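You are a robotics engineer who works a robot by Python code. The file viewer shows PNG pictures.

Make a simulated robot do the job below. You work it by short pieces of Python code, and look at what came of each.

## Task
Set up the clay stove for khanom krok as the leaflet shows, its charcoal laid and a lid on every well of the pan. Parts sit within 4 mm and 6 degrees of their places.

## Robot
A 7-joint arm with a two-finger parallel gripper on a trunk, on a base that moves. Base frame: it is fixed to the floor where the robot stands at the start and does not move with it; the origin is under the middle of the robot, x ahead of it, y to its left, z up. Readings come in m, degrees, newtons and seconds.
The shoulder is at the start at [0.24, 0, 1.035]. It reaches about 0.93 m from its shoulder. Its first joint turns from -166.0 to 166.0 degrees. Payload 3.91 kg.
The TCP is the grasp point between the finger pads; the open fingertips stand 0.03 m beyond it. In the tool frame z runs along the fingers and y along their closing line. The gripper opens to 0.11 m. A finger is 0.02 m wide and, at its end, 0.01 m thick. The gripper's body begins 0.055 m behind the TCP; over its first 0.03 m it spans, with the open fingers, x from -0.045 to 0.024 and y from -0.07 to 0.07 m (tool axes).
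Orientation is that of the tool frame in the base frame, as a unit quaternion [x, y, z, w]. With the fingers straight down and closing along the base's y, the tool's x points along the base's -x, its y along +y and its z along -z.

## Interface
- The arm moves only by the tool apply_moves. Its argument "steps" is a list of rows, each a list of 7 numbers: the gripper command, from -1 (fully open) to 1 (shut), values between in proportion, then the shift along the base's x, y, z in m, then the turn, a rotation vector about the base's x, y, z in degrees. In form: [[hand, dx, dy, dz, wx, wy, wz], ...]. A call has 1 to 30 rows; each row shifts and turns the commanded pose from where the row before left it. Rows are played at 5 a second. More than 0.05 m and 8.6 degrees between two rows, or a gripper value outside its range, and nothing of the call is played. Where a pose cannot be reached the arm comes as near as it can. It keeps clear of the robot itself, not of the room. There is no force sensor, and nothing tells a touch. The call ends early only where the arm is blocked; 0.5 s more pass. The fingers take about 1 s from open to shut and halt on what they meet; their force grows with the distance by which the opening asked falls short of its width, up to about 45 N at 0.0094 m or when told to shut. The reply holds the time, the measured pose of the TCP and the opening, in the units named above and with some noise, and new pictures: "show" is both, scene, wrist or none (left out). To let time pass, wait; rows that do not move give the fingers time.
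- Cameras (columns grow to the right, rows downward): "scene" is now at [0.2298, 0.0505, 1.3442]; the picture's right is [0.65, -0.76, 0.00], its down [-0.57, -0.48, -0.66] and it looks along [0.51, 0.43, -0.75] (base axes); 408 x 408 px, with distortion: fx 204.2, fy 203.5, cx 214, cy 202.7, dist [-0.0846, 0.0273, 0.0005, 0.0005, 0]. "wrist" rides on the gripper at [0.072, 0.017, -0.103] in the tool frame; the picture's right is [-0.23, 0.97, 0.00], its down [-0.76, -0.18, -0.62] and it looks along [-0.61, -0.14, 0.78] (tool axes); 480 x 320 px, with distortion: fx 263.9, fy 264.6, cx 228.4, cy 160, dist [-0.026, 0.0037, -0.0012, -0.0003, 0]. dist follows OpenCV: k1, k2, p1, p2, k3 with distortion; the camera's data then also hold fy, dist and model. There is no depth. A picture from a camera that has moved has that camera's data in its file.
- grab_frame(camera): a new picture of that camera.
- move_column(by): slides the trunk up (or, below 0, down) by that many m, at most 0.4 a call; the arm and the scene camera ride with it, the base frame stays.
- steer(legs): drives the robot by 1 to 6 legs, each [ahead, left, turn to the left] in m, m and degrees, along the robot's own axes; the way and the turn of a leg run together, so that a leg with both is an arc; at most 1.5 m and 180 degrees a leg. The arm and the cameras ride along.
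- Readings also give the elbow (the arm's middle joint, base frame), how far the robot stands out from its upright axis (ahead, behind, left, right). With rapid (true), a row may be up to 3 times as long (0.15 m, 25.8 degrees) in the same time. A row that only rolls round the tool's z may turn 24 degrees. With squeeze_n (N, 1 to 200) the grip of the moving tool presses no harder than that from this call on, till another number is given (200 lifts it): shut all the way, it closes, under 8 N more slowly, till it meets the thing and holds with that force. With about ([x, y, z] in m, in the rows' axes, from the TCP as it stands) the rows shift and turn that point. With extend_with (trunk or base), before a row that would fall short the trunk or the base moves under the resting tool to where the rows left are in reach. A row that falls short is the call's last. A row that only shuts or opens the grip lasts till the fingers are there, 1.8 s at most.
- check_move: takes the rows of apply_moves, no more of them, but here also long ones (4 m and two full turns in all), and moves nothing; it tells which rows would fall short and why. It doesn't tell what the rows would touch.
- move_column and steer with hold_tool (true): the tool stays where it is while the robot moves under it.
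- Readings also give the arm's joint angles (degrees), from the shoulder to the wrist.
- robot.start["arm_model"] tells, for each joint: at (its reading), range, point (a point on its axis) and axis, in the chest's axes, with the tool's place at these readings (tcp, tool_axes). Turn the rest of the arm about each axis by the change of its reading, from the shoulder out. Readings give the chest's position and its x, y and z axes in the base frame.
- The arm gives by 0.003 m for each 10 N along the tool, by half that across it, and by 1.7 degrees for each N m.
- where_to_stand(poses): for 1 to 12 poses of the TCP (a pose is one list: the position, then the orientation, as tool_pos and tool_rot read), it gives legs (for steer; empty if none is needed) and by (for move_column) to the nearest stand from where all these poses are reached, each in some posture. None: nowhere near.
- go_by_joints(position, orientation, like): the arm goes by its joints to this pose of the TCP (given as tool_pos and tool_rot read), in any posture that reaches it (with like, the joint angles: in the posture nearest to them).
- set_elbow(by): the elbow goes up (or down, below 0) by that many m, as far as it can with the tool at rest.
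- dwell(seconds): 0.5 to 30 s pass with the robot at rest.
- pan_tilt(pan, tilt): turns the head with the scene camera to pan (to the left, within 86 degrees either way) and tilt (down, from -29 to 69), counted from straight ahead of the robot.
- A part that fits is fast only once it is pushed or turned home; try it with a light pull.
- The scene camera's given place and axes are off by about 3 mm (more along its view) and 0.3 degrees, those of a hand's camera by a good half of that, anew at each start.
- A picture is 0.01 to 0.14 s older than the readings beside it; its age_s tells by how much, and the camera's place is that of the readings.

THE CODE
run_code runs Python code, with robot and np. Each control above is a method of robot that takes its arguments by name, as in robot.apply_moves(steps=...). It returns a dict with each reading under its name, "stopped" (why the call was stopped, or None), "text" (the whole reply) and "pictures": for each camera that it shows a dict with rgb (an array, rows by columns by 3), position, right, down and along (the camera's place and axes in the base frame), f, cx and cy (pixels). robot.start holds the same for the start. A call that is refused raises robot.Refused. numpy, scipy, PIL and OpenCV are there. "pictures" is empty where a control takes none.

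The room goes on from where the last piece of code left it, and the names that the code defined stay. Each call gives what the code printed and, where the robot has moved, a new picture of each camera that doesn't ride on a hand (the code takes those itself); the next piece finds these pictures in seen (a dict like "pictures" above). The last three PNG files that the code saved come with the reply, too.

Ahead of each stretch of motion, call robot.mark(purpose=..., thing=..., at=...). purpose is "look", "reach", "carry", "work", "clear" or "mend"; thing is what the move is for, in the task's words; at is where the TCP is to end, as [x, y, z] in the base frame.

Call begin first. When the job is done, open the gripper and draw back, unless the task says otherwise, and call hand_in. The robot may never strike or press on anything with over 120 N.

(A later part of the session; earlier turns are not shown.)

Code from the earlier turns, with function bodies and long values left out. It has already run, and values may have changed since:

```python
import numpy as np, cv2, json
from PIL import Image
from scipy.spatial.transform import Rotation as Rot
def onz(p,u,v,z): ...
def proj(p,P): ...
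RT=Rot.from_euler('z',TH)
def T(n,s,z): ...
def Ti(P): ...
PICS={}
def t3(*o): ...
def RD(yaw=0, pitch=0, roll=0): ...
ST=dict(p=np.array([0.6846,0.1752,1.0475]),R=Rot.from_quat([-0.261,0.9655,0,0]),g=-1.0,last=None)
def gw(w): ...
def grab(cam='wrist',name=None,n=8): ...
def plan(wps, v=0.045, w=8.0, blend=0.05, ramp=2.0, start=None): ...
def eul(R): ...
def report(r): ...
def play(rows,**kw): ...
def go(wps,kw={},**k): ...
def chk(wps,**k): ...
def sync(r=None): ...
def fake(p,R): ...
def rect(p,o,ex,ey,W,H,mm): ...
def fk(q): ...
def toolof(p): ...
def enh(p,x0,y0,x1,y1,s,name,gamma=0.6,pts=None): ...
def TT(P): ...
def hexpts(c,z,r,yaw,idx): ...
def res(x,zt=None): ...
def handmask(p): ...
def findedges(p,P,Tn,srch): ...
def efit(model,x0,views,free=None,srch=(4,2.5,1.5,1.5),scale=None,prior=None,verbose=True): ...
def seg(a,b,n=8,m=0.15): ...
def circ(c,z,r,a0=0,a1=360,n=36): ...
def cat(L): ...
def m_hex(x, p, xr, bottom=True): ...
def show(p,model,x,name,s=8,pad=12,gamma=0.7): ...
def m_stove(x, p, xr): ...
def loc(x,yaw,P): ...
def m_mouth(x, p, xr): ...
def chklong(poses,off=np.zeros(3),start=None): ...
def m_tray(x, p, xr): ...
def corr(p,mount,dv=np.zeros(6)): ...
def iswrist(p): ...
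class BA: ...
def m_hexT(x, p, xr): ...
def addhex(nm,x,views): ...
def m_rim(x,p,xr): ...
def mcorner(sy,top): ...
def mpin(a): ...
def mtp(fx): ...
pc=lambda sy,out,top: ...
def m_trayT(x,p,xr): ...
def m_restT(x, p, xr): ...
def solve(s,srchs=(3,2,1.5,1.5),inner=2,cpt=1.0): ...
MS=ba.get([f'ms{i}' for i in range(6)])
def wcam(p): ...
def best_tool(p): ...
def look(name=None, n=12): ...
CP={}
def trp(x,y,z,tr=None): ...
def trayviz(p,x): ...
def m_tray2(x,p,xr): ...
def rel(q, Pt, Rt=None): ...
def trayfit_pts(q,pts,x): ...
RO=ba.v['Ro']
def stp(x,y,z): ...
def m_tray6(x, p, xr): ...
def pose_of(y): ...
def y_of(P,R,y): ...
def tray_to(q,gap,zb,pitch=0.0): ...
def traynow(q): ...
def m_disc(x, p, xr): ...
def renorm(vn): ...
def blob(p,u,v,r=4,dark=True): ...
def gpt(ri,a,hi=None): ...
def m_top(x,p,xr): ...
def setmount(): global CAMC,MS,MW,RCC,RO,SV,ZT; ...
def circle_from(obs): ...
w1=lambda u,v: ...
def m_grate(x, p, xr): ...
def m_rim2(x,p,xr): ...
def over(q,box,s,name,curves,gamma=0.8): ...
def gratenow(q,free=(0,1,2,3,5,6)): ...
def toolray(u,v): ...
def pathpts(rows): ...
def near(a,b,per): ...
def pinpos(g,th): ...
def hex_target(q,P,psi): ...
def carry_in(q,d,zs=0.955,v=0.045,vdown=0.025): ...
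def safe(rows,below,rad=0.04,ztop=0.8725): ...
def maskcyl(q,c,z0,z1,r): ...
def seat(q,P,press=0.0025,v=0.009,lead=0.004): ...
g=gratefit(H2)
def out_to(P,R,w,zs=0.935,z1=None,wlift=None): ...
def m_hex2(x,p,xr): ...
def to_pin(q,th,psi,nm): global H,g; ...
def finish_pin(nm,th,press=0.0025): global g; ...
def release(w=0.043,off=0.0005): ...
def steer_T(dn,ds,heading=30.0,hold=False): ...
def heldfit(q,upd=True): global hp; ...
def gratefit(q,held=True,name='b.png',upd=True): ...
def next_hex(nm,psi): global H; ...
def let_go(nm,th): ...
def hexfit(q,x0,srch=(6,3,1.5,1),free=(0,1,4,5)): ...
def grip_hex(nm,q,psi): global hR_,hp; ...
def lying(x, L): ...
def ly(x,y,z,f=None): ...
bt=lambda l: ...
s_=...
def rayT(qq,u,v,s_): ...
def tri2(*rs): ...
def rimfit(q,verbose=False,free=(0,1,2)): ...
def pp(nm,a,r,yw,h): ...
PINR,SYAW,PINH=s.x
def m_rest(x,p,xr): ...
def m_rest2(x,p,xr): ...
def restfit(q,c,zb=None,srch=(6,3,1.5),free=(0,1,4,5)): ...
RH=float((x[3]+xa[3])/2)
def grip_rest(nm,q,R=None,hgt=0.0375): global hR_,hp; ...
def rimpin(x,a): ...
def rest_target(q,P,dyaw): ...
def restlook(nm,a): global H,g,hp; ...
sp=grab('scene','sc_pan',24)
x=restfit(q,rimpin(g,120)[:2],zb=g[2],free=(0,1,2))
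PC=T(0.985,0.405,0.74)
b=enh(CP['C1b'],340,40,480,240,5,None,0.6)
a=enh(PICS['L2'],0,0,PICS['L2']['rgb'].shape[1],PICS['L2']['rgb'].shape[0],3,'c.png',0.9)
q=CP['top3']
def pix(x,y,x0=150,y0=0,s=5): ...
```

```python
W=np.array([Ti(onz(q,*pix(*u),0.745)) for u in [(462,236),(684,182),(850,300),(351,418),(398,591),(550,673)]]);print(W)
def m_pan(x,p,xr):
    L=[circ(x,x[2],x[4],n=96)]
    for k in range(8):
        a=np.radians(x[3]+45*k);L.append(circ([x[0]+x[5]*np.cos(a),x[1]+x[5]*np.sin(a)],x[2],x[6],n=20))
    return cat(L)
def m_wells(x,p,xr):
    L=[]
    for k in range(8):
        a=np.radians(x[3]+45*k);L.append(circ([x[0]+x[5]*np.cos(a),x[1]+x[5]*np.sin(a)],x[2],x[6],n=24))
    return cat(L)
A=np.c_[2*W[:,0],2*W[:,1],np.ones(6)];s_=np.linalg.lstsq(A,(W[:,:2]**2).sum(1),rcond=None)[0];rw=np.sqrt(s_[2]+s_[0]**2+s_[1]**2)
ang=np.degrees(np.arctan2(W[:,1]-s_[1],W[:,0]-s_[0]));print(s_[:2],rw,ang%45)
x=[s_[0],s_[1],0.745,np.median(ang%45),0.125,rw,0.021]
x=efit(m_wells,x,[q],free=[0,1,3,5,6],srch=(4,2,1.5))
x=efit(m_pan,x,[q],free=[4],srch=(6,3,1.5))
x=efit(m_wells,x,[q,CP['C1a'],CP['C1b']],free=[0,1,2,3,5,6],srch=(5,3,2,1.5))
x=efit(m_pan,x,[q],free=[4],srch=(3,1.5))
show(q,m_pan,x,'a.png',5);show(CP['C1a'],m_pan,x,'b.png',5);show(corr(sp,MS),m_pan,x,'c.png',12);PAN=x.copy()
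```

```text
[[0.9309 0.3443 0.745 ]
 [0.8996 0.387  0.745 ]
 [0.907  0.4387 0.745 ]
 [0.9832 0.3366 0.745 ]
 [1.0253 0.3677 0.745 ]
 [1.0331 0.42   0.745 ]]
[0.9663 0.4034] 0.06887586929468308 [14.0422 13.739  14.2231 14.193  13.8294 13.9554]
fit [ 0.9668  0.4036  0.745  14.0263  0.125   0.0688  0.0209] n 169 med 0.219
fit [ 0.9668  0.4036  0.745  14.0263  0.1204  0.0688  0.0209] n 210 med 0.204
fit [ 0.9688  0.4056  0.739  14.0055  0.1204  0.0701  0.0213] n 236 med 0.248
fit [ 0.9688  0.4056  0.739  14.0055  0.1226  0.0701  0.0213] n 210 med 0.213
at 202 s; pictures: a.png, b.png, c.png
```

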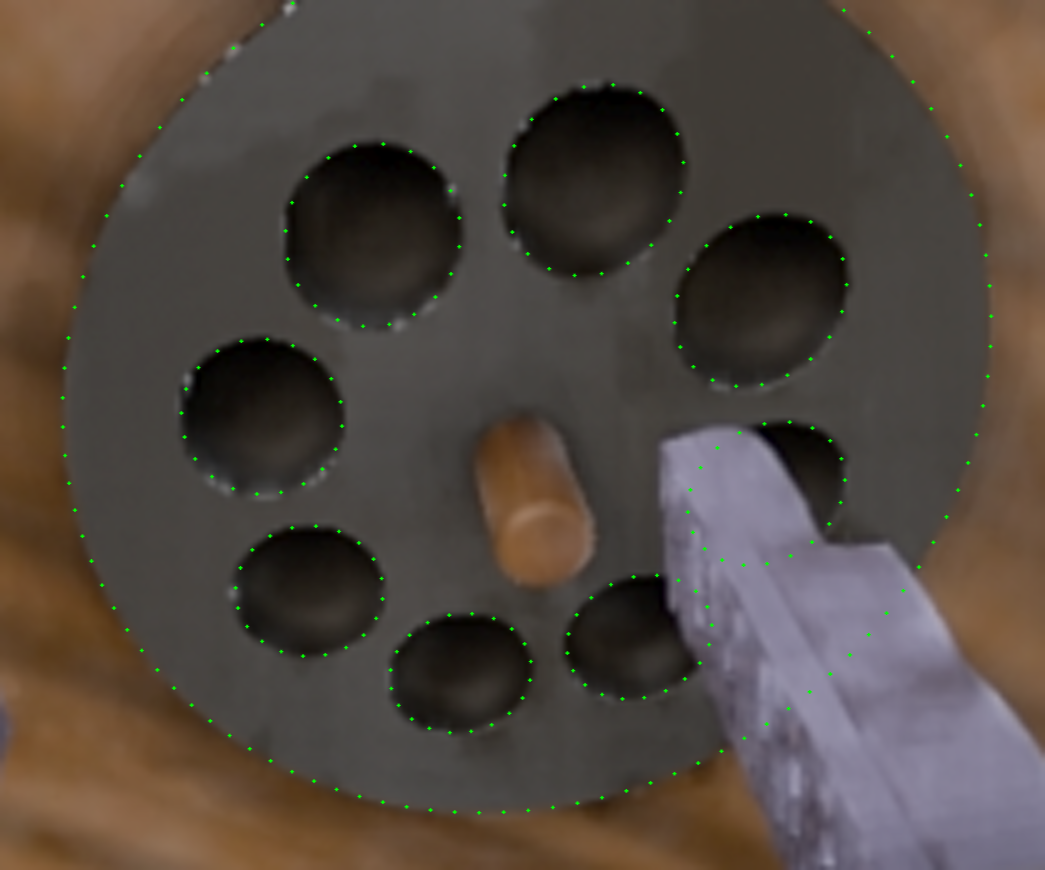

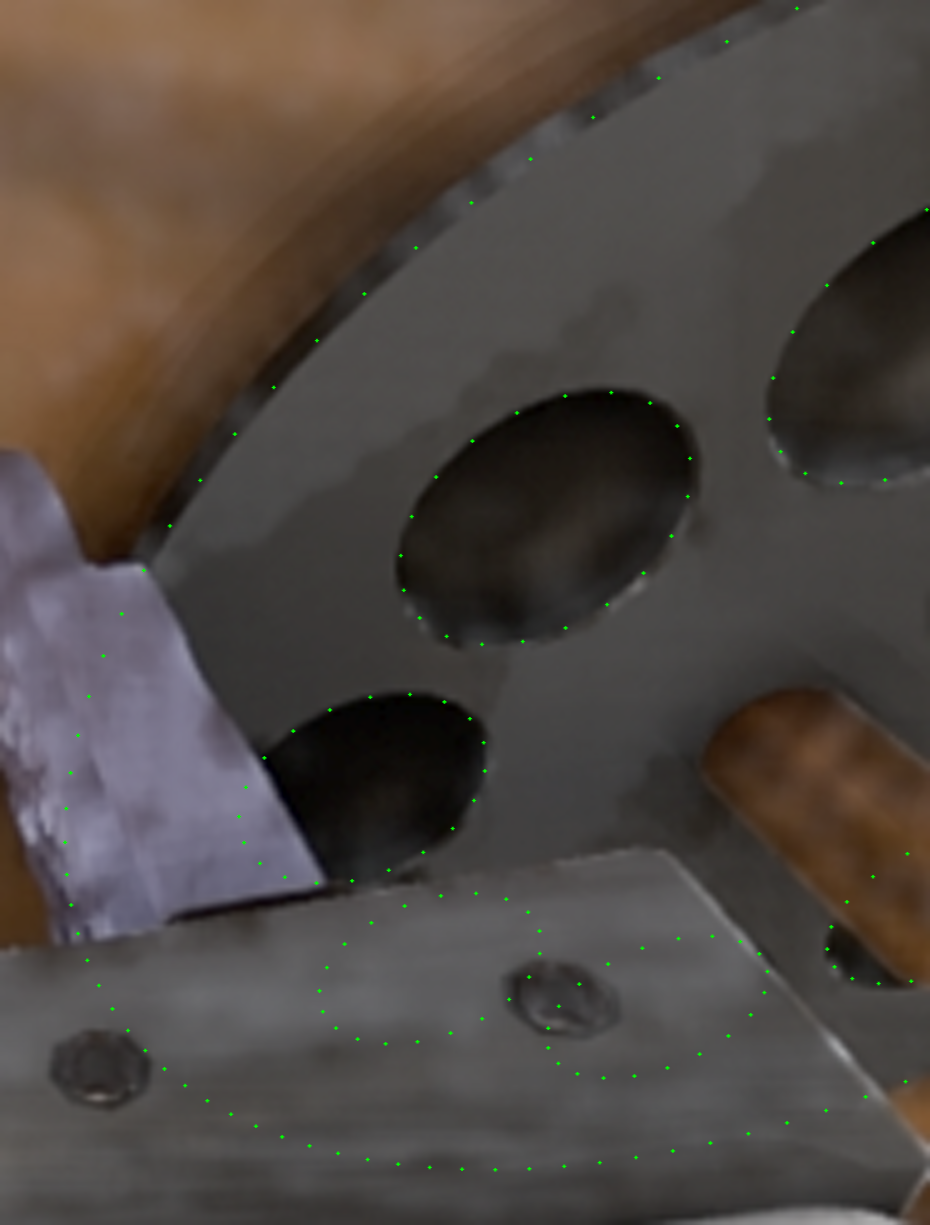

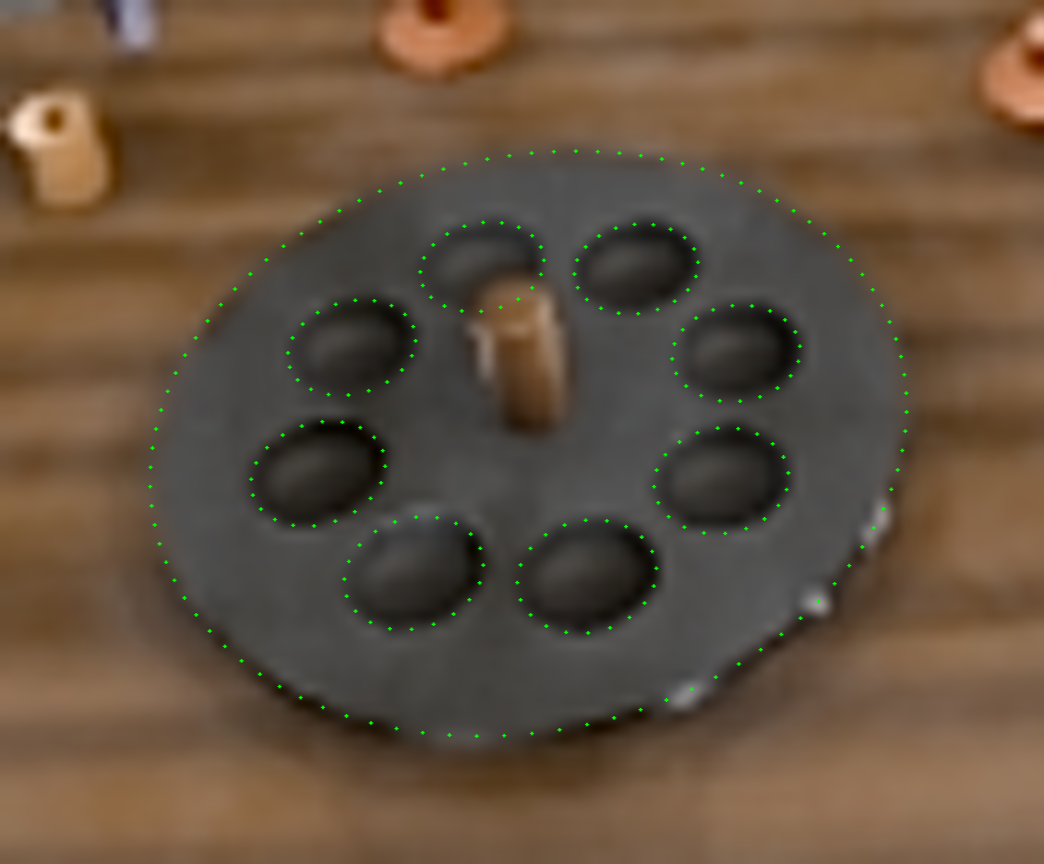

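```python
def m_post(x,p,xr):
    # x: cx,cy,zbot,h,r
    cam=Ti(p['position']);az=np.degrees(np.arctan2(xr[1]-cam[1],xr[0]-cam[0]));D=np.hypot(xr[1]-cam[1],xr[0]-cam[0]);da=np.degrees(np.arccos(min(1,xr[4]/D)))
    L=[circ(x,x[2]+x[3],x[4],az-85,az+85,14),circ(x,x[2],x[4],az+105,az+255,12)]
    for s in(1,-1):
        a=np.radians(az+180+s*da);c=np.array([x[0]+x[4]*np.cos(a),x[1]+x[4]*np.sin(a)])
        L.append(seg([*c,x[2]],[*c,x[2]+x[3]],10))
    return cat(L)
top=Ti(onz(q,*pix(633,540),0.79));print(top)
for h in (0.04,0.05,0.06): print(h,Ti(onz(q,*pix(633,543),0.739+h))[:2])
xp=efit(m_post,[PAN[0],PAN[1],PAN[2],0.05,0.011],[q],free=[3,4],srch=(4,2,1.5))
xp=efit(m_post,xp,[q,CP['C1a']],free=[0,1,3,4],srch=(3,2,1.5))
show(q,m_post,xp,'a.png',16)
p=CP['C1b'];pts=np.vstack([proj(p,TT(circ(PAN,z,PAN[4],n=120)[0])) for z in (0.739,0.734,0.729,0.7198)])
enh(p,300,0,480,200,6,'b.png',0.6,pts)
L=PICS['L2'];a=enh(L,165,90,235,160,14,None,0.9);b=enh(L,205,30,275,100,14,None,0.9);Image.fromarray(np.hstack([a,b])[::-1,::-1]).save('c.png')
```

```text
[0.9675 0.404  0.79  ]
0.04 [0.9726 0.4086]
0.05 [0.9686 0.4048]
0.06 [0.9646 0.4009]
fit [0.9688 0.4056 0.739  0.0481 0.0121] n 46 med 0.171
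fit [0.97   0.4067 0.739  0.0449 0.0123] n 61 med 0.165
at 202 s; pictures: a.png, b.png, c.png
```

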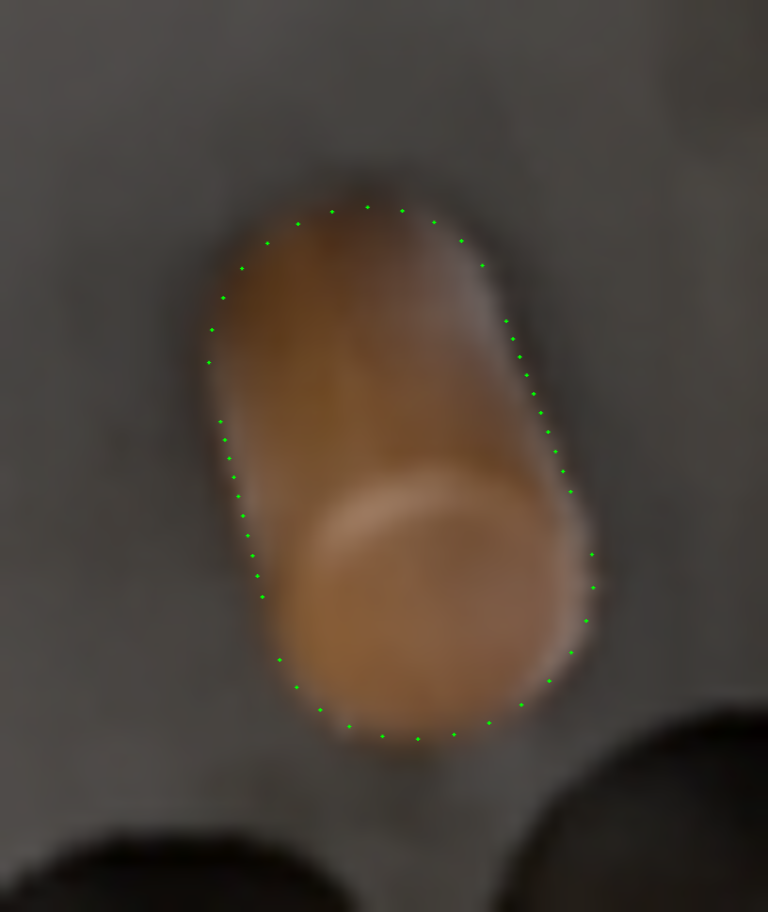

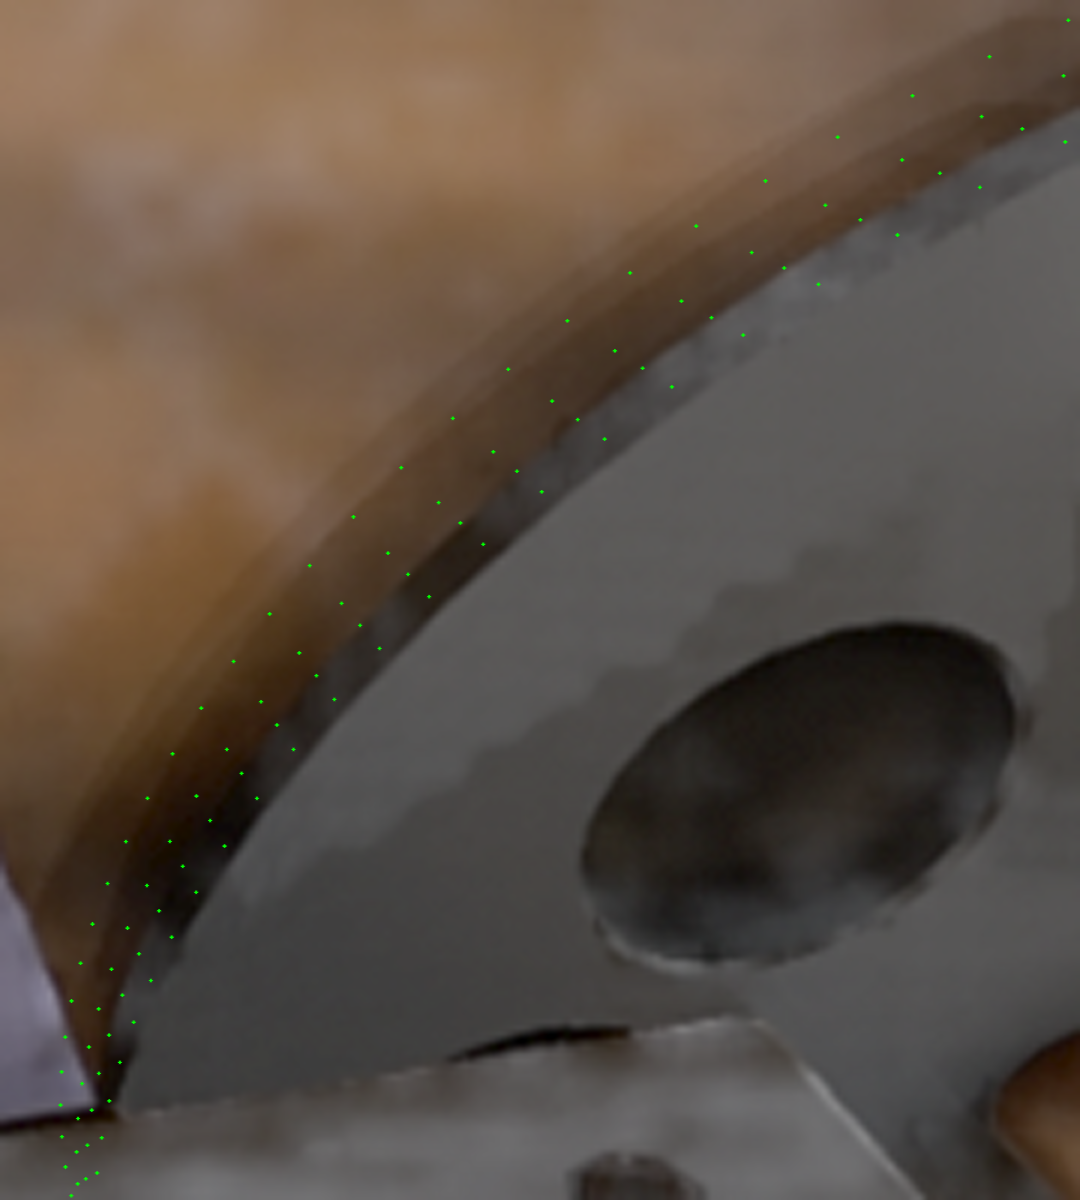

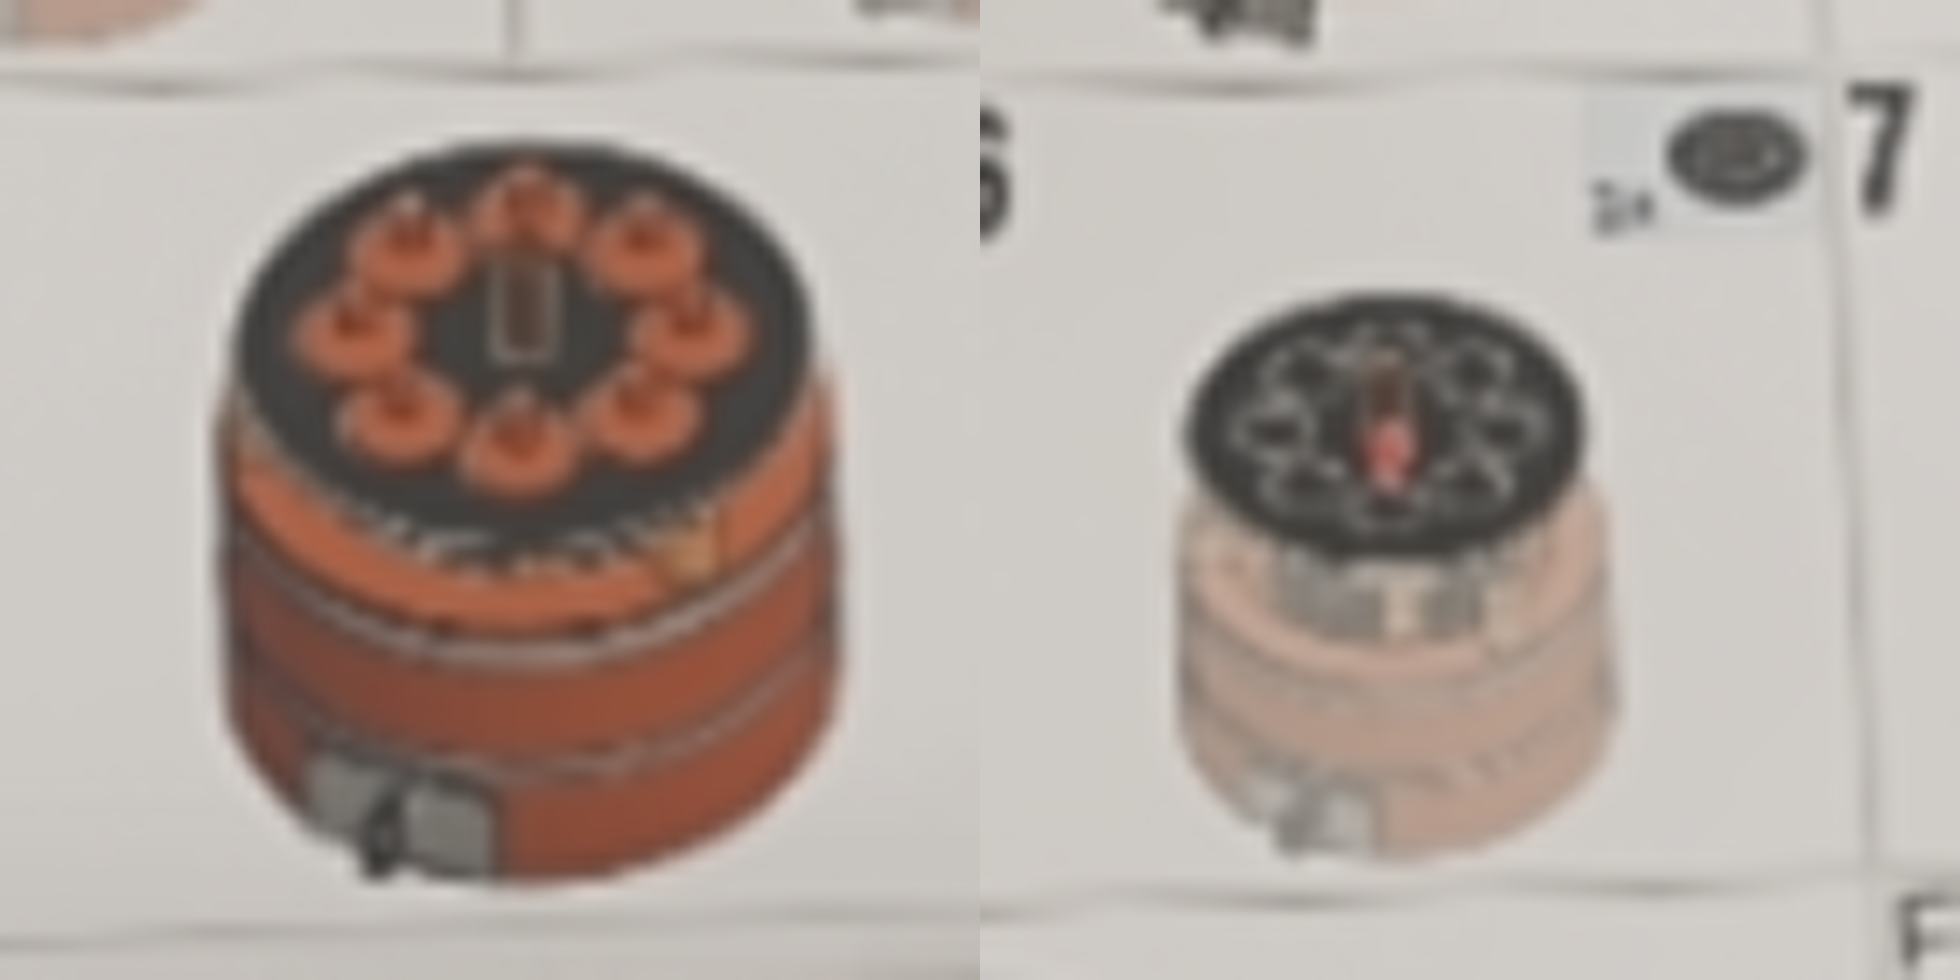

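```python
R=RD(50,0);Pg=T(PAN[0],PAN[1],0.776);Ph=Pg+[0,0,0.058]
p0=Ti(ST['p'])
rows=plan([dict(p=T(p0[0],p0[1],0.955),v=0.03,b=0.03),dict(p=T(0.955,0.38,0.915),R=R,g=gw(0.055),b=0.06),dict(p=Ph,v=0.03)])
print(np.round(pathpts(rows),3))
chklong([(Ph,R),(Pg,R),(T(PAN[0],PAN[1],0.975),R),(T(0.8437,-0.0018,0.975),RD(57)),(T(0.8437,-0.0018,0.93),RD(57))])
if safe(rows,0.03,ztop=0.858):
    robot.mark(purpose='reach',thing='pan',at=[float(v) for v in Pg])
    play(rows)
    q=look('Pa',16)
    x=efit(m_wells,PAN,[q],free=[0,1,3],srch=(6,3,1.5));x=efit(m_wells,x,[q],free=[0,1,2,3,6],srch=(1.5,1.2))
    enh(q,0,0,480,320,3,'a.png',0.6,proj(q,m_pan(x,q,x)[0]))
```

```text
[[0.788 0.095 0.903 0.114]
 [0.788 0.095 0.924 0.114]
 [0.794 0.107 0.95  0.121]
 [0.816 0.144 0.948 0.15 ]
 [0.839 0.182 0.943 0.185]
 [0.861 0.219 0.938 0.223]
 [0.883 0.257 0.932 0.263]
 [0.905 0.295 0.927 0.304]
 [0.927 0.332 0.922 0.345]
 [0.948 0.368 0.908 0.385]
 [0.959 0.387 0.888 0.406]
 [0.964 0.397 0.861 0.417]
 [0.968 0.403 0.841 0.425]
 [0.969 0.406 0.834 0.427]]
every row is in reach
  rows 14 gap over rim 0.015 every row is in reach
t 205.6 stopped None | tcp(T) [0.9684 0.4049 0.8366] ypr [50.34 -0.07 -0.09] | meas-cmd mm [-0.5 -0.7  2.6] deg [-0.11 -0.02  0.34] | w 0.054
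  joints [-53.6, 89.6, 88.6, 94.3, 90.2, 91.3, 89.4] elbow(T) [0.6687 0.6092 1.033 ] chest(T) [0.3298 0.3373 1.0359]
fit [ 0.9682  0.4054  0.739  14.1441  0.1226  0.0701  0.0213] n 117 med 0.212
fit [ 0.9681  0.4052  0.7396 14.1254  0.1226  0.0701  0.0214] n 120 med 0.173
at 206 s; pictures: scene, a.png
```

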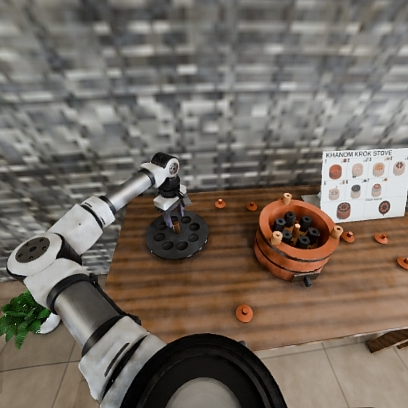

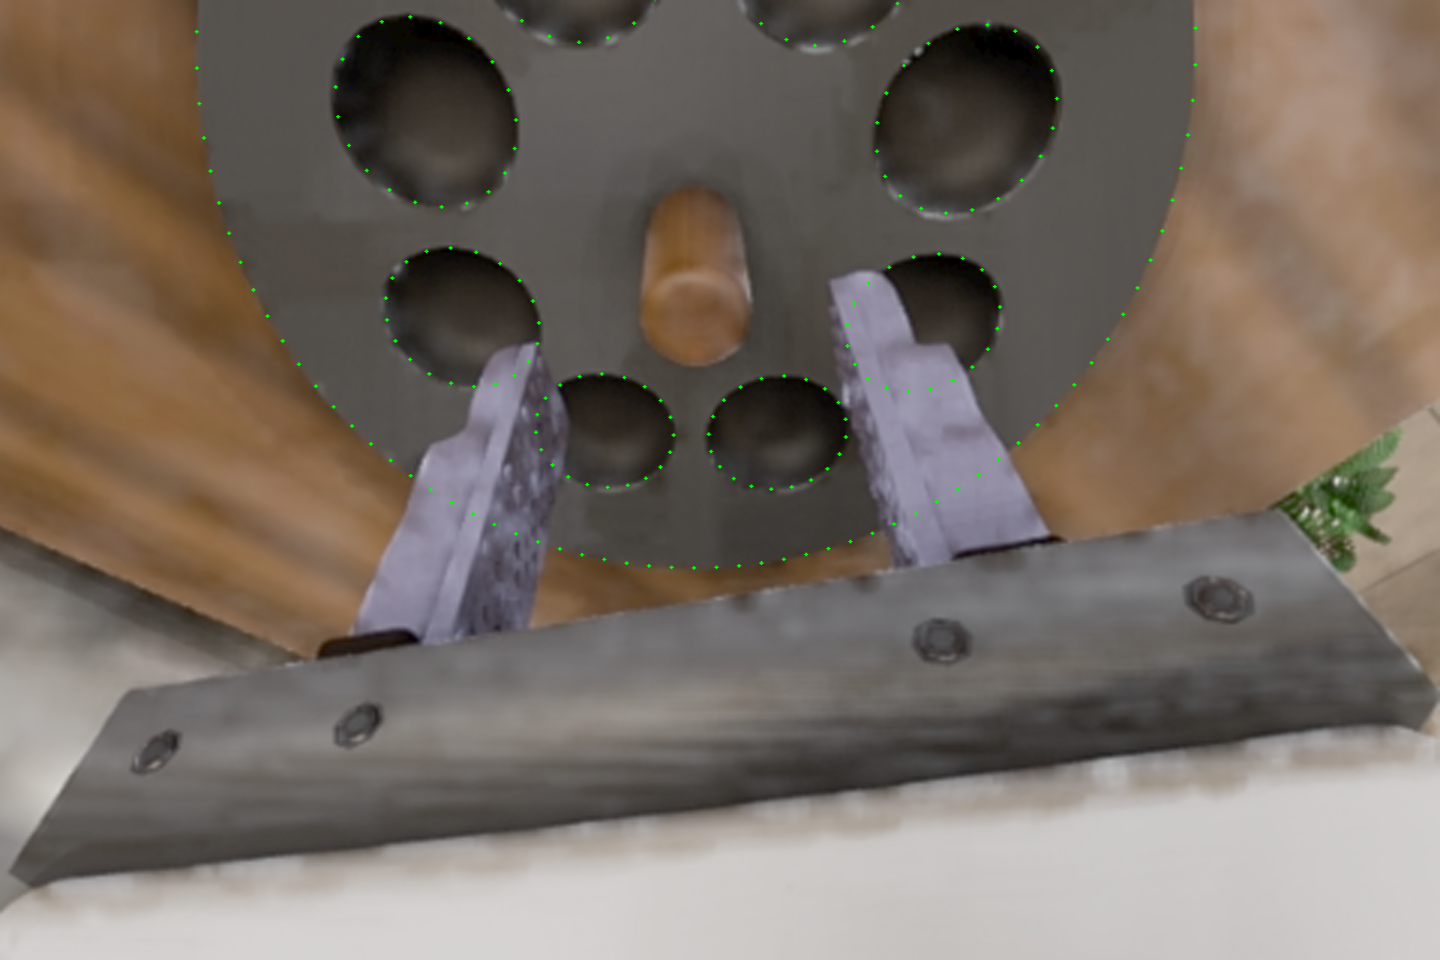

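```python
PAN[:4]=x[:4]
d=rel(q,T(x[0],x[1],x[2]+0.036),RD(50));print(Ti(d['p']-ST['p']))
go([dict(**d,g=gw(0.044))],v=0.025)
play([[1,0,0,0,0,0,0]],squeeze_n=200)
q2=look('Pb',16)
x2=efit(m_wells,PAN,[q2],free=[0,1,3],srch=(4,2,1.5));x2=efit(m_wells,x2,[q2],free=[0,1,2,3],srch=(1.5,1.2))
hp=q2['tR'].inv().apply(T(*x2[:3])-q2['tp']);hR_=q2['tR'].inv()*RT*Rot.from_euler('z',x2[3],degrees=True);print(hp)
xp=efit(m_post,[x2[0],x2[1],x2[2],0.049,0.012],[q2],free=[3,4],srch=(3,2,1.5))
enh(q2,0,0,480,320,3,'a.png',0.6,np.r_[proj(q2,m_pan(x2,q2,x2)[0]),proj(q2,m_post(xp,q2,xp)[0])])
```

```text
[ 0.0002  0.0015 -0.0613]
5 rows
t 207.1 stopped None | tcp(T) [0.9681 0.4062 0.777 ] ypr [49.86 -0.09  0.07] | meas-cmd mm [-0.9 -0.9  4.3] deg [-0.16  0.08  0.2 ] | w 0.0444
  joints [-53.6, 85.5, 93.6, 93.7, 94.6, 86.8, 90.3] elbow(T) [0.6679 0.6055 1.0067] chest(T) [0.3298 0.3373 1.0359]
t 208.0 stopped None | tcp(T) [0.9682 0.4061 0.7769] ypr [49.86 -0.09  0.07] | meas-cmd mm [-0.9 -0.9  4.2] deg [-0.16  0.08  0.2 ] | w 0.0235
  joints [-53.6, 85.5, 93.6, 93.7, 94.7, 86.8, 90.3] elbow(T) [0.6709 0.606  1.0016] chest(T) [0.3298 0.3373 1.0359]
fit [ 0.9684  0.406   0.7396 14.0179  0.1226  0.0701  0.0213] n 109 med 0.307
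fit [ 0.9683  0.4058  0.74   13.9808  0.1226  0.0701  0.0213] n 105 med 0.153
[-0.0005 -0.0001  0.0366]
fit [0.9683 0.4058 0.74   0.0499 0.0112] n 21 med 0.225
at 208 s; pictures: scene, a.png
```

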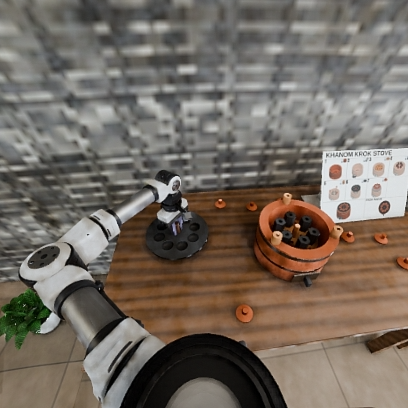

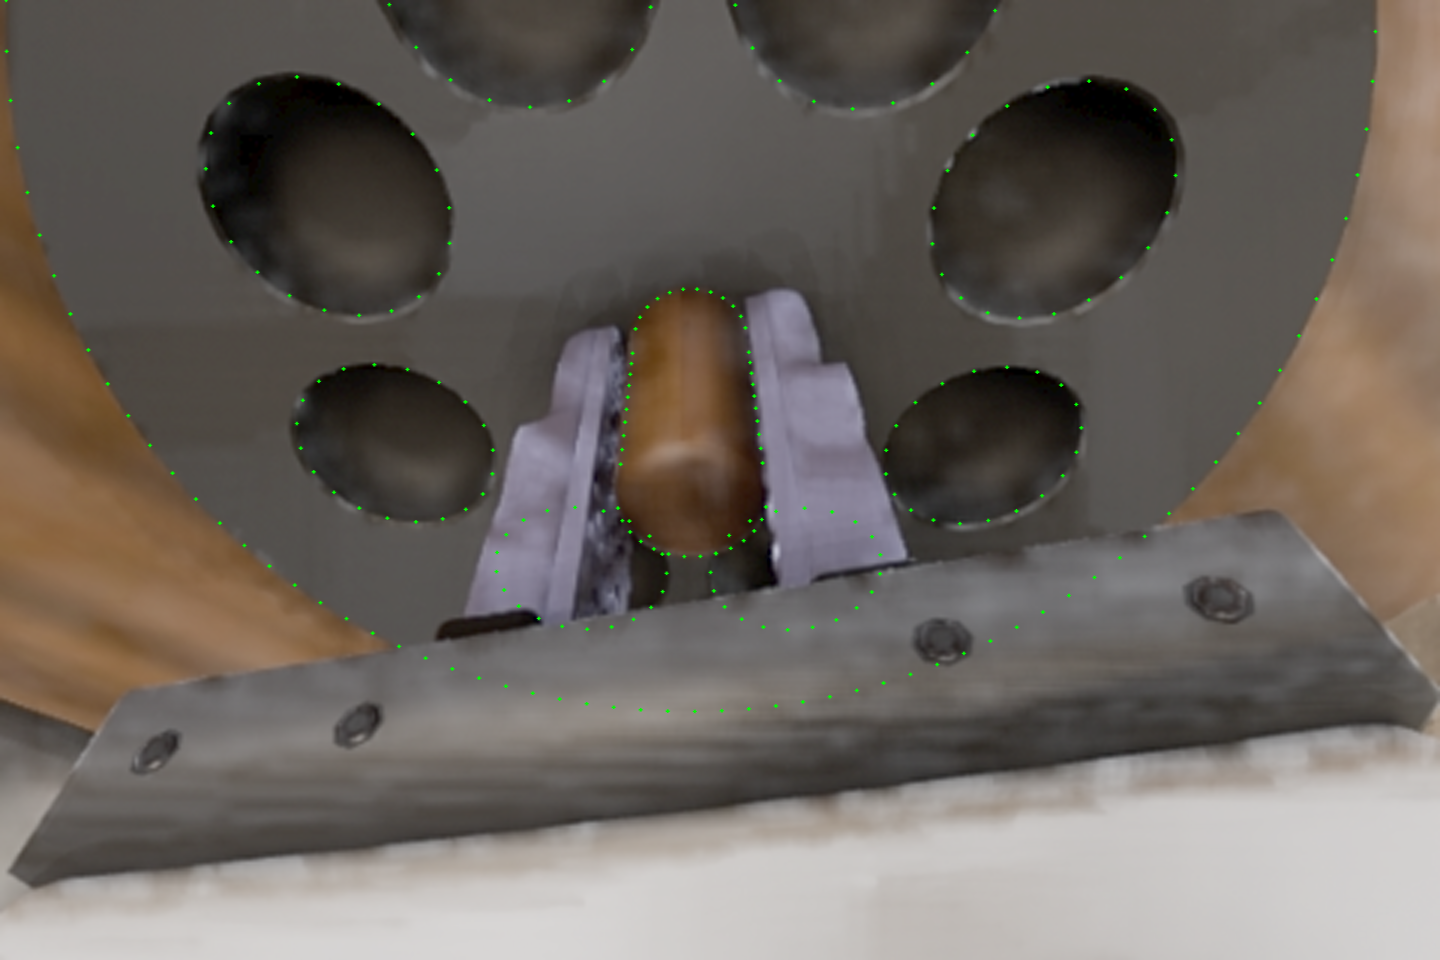

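```python
SC2=np.array([0.8437,-0.0018]);ZP=0.8582+RH+0.006
robot.mark(purpose='carry',thing='pan',at=[float(v) for v in T(*SC2,ZP+0.0366)])
go([dict(p=ST['p']+[0,0,0.04],v=0.014)])
def m_wt(x,p,xr):
    P,Tn=m_wells(x,p,xr);c=T(*x[:3]);Rr=RT*Rot.from_rotvec(np.radians([x[7],x[8],0]))*RT.inv()
    return c+Rr.apply(P-c),Rr.apply(Tn)
def panheld(nm):
    q=look(nm,16);b=Ti(q['tp']+q['tR'].apply(hp));Rp=RT.inv()*q['tR']*hR_;yw=Rp.as_euler('zyx',degrees=True)[0];nz=Rp.apply([0,0,1])
    x=np.r_[b,yw,PAN[4:7],-np.degrees(nz[1]),np.degrees(nz[0])];print('rigid',x)
    x=efit(m_wt,x,[q],free=[0,1,2,3,7,8],srch=(4,2,1.2,1.2))
    enh(q,0,0,480,240,3,'a.png',0.6,proj(q,m_wt(x,q,x)[0]));return q,x
q,x=panheld('Pc')
```

```text
5 rows
t 209.4 stopped None | tcp(T) [0.9685 0.4048 0.8131] ypr [49.86 -0.    0.  ] | meas-cmd mm [-0.6 -2.2  0.4] deg [-0.14 -0.03  0.2 ] | w 0.0235
  joints [-53.8, 86.6, 89.8, 94.2, 93.3, 90.6, 90.2] elbow(T) [0.6693 0.6089 1.02  ] chest(T) [0.3309 0.3363 1.0398]
rigid [ 0.9685  0.4052  0.7771 14.0474  0.1226  0.0701  0.0213  0.0092  0.0585]
fit [ 0.9685  0.4052  0.7771 14.0665  0.1226  0.0701  0.0213  0.0206  0.0685] n 108 med 0.18
at 209 s; pictures: scene, a.png
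```

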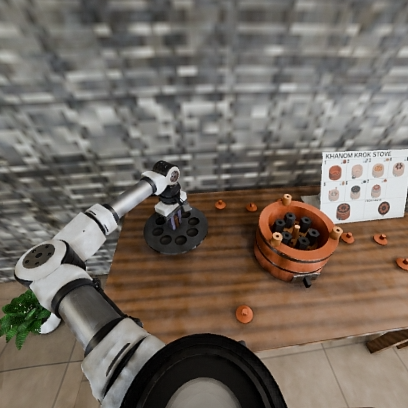

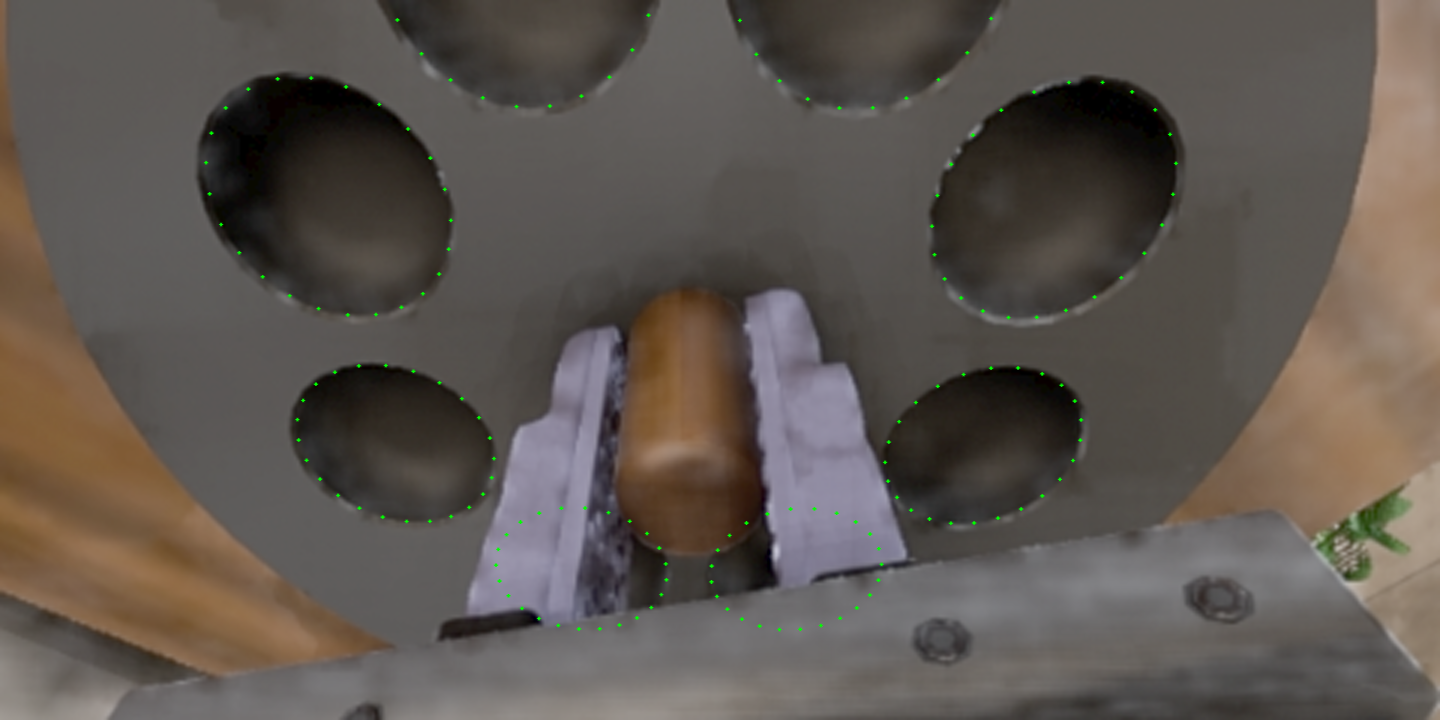

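```python
Rt=RT*Rot.from_euler('z',SYAW+22.5,degrees=True)*hR_.inv()
d=rel(q,T(*SC2,ZP+0.024)-Rt.apply(hp),Rt);e=Ti(d['p']);p0=Ti(ST['p']);print(e,eul(d['R']))
u=(e-p0)[:2];u/=np.linalg.norm(u)
rows=plan([dict(p=T(*(p0[:2]+u*0.07),0.985),v=0.03,b=0.07),dict(p=T(e[0],e[1],0.985),R=d['R'],v=0.035,b=0.025),dict(p=d['p'],v=0.015)],ramp=3)
print(np.round(pathpts(rows),3))
if safe(rows,0.057,rad=0.14,ztop=0.89):
    play(rows)
    q,x=panheld('Pd')
    s=corr(grab('scene','sc_pd',16),MS)
    pts=np.r_[proj(s,TT(circ(x,x[2],PAN[4],n=60)[0])),proj(s,TT(circ(SC2,0.8582,RO,n=60)[0]))]
    enh(s,240,160,350,290,9,'b.png',0.7,pts)
```

```text
[0.8443 0.     0.9554] [56.73  0.12  0.07]
[[0.968 0.405 0.817 0.427]
 [0.967 0.4   0.831 0.421]
 [0.964 0.391 0.853 0.412]
 [0.961 0.381 0.88  0.401]
 [0.958 0.37  0.907 0.39 ]
 [0.954 0.359 0.934 0.378]
 [0.949 0.342 0.958 0.361]
 [0.942 0.318 0.976 0.335]
 [0.932 0.286 0.984 0.302]
 [0.922 0.253 0.985 0.268]
 [0.912 0.221 0.985 0.233]
 [0.902 0.188 0.985 0.199]
 [0.892 0.155 0.985 0.165]
 [0.882 0.122 0.985 0.13 ]
 [0.872 0.089 0.985 0.096]
 [0.862 0.056 0.985 0.062]
 [0.852 0.024 0.985 0.027]
 [0.845 0.002 0.977 0.004]
 [0.844 0.    0.965 0.003]
 [0.844 0.    0.958 0.003]
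 [0.844 0.    0.955 0.003]]
  rows 21 gap over rim 0.038 every row is in reach
t 214.5 stopped None | tcp(T) [ 0.8427 -0.0027  0.9571] ypr [56.76 -0.16 -0.  ] | meas-cmd mm [-1.6 -2.7  1.7] deg [-0.27  0.09  0.03] | w 0.0235
  joints [-7.7, 105.0, 85.9, 92.5, 74.7, 93.2, 37.8] elbow(T) [0.7755 0.3519 1.1335] chest(T) [0.3313 0.3369 1.0375]
rigid [ 0.8432 -0.003   0.9208 20.9544  0.1226  0.0701  0.0213 -0.1694  0.0364]
fit [ 0.8431 -0.0029  0.9209 20.9725  0.1226  0.0701  0.0213 -0.255   0.0912] n 108 med 0.157
at 215 s; pictures: scene, a.png, b.png
```

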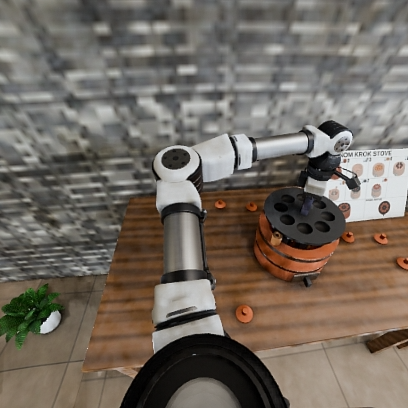

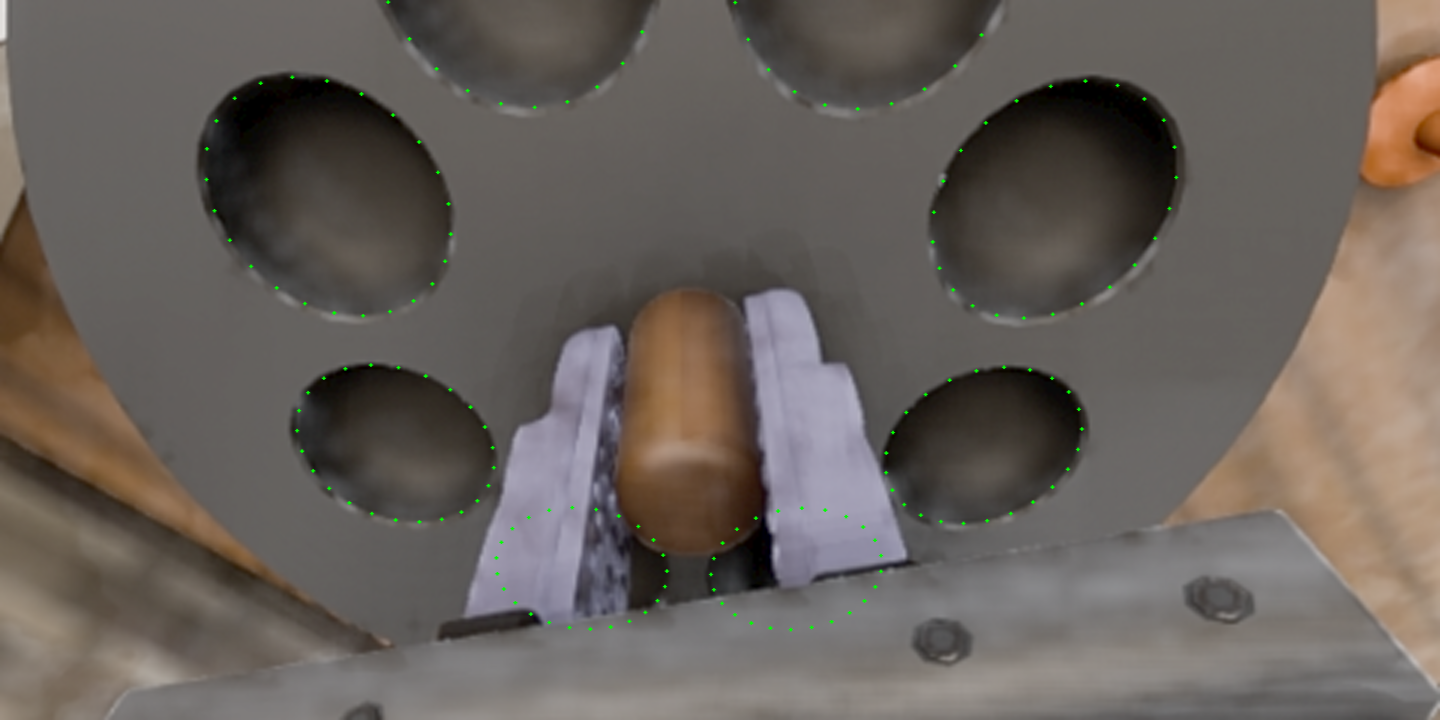

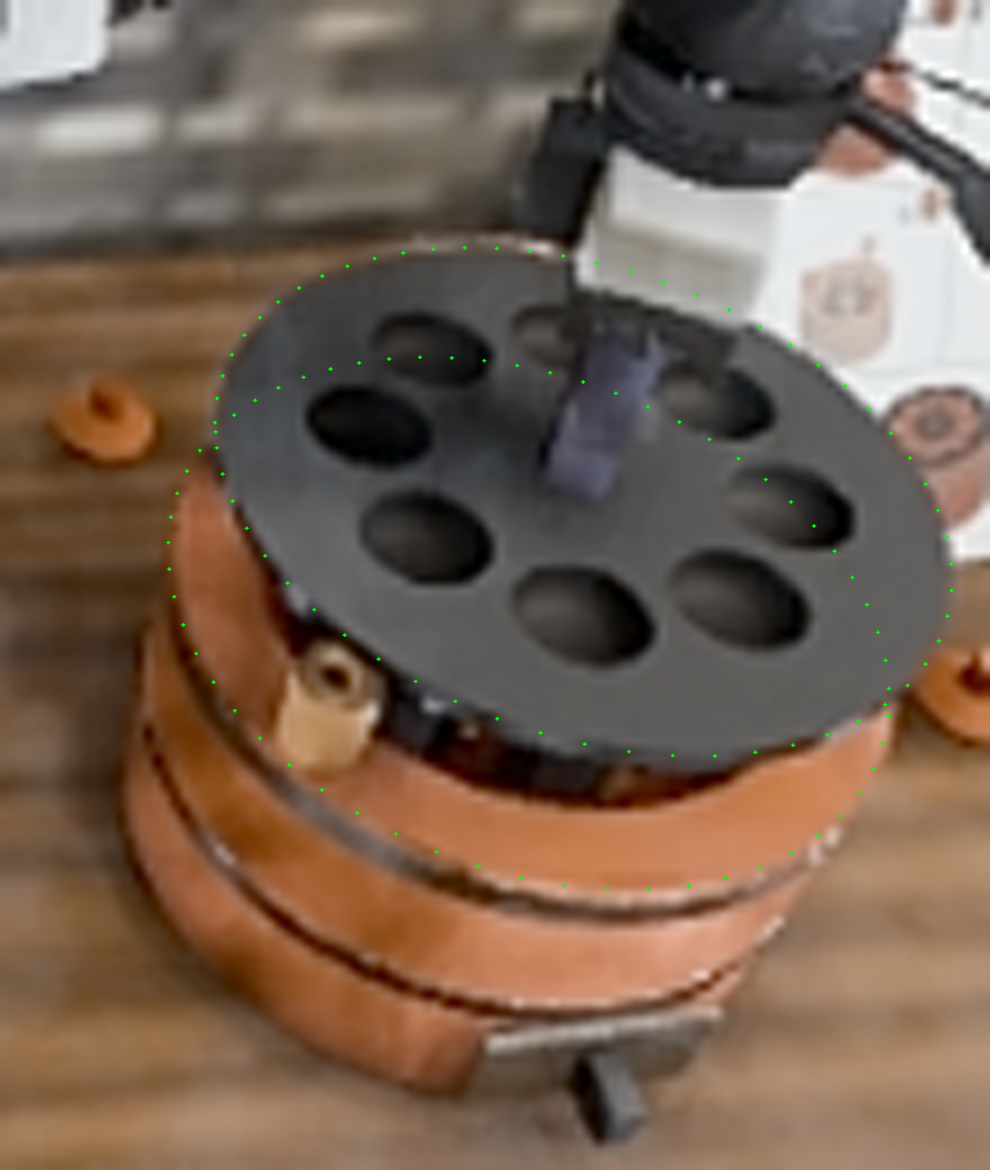

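```python
xs=efit(m_pan,x[:7],[s],free=[0,1],srch=(2,1.2,1.2))
def m_rimS(x,p,xr): return cat([circ(x,x[2],RO,70,230,50),circ(x,x[2],0.0978,140,190,12)])
gs=efit(m_rimS,[*SC2,0.8582],[s],free=[0,1],srch=(1.5,1.2,1))
s0=corr(sp,MS)
def mr(x,p,xr): return cat([circ(x,x[2],RO,n=120),circ(x,x[2],0.0978,n=120)])
g0=efit(mr,[*SC2,0.8582],[s0],free=[0,1],srch=(2,1.2,1.2))
print('pan',xs[:2],'rim',gs[:2],'rim before',g0[:2],'arm',x[:2],SC2)
print(Ti(s['position']),Ti(s0['position']))
```

```text
fit [ 0.8433 -0.0036  0.9209 20.9725  0.1226  0.0701  0.0213] n 235 med 0.128
fit [ 0.8434 -0.0036  0.8582] n 41 med 0.123
fit [ 0.8433 -0.0032  0.8582] n 216 med 0.157
pan [ 0.8433 -0.0036] rim [ 0.8434 -0.0036] rim before [ 0.8433 -0.0032] arm [ 0.8431 -0.0029] [ 0.8437 -0.0018]
[0.4401 0.3279 1.3568] [0.4391 0.3283 1.3565]
at 215 s; pictures: none, as the robot has not moved
```

```python
go([dict(p=ST['p']+T(0.0003,0.0007,-0.006),v=0.005,b=0.002),dict(p=ST['p']+T(0.0003,0.0007,-0.030),v=0.005)],ramp=2)
q,x=panheld('Pe')
s=corr(grab('scene','sc_pe',16),MS)
xs=efit(m_pan,x[:7],[s],free=[0,1],srch=(2,1.2,1.2));gs=efit(m_rimS,[*SC2,0.8582],[s],free=[0,1],srch=(1.5,1.2,1))
pts=np.r_[proj(s,TT(circ(x,x[2],PAN[4],n=60)[0])),proj(s,TT(circ(SC2,0.8582,RO,n=60)[0]))]
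enh(s,240,160,350,290,9,'b.png',0.7,pts)
```

```text
9 rows
t 216.5 stopped None | tcp(T) [ 0.8421 -0.0011  0.9335] ypr [56.92 -0.16 -0.  ] | meas-cmd mm [-2.5 -1.8  8.1] deg [-0.27  0.09  0.19] | w 0.0235
  joints [-7.9, 103.4, 87.6, 93.8, 76.5, 91.3, 37.2] elbow(T) [0.7814 0.3538 1.1215] chest(T) [0.3302 0.338  1.0367]
rigid [ 0.8426 -0.0014  0.8973 21.0779  0.1226  0.0701  0.0213 -0.1522 -0.0576]
fit [ 0.8425 -0.0013  0.8974 20.9954  0.1226  0.0701  0.0213 -0.1365 -0.0112] n 110 med 0.143
fit [ 0.8428 -0.003   0.8974 20.9954  0.1226  0.0701  0.0213] n 248 med 0.157
fit [ 0.8433 -0.0022  0.8582] n 49 med 0.257
at 217 s; pictures: scene, a.png, b.png
```

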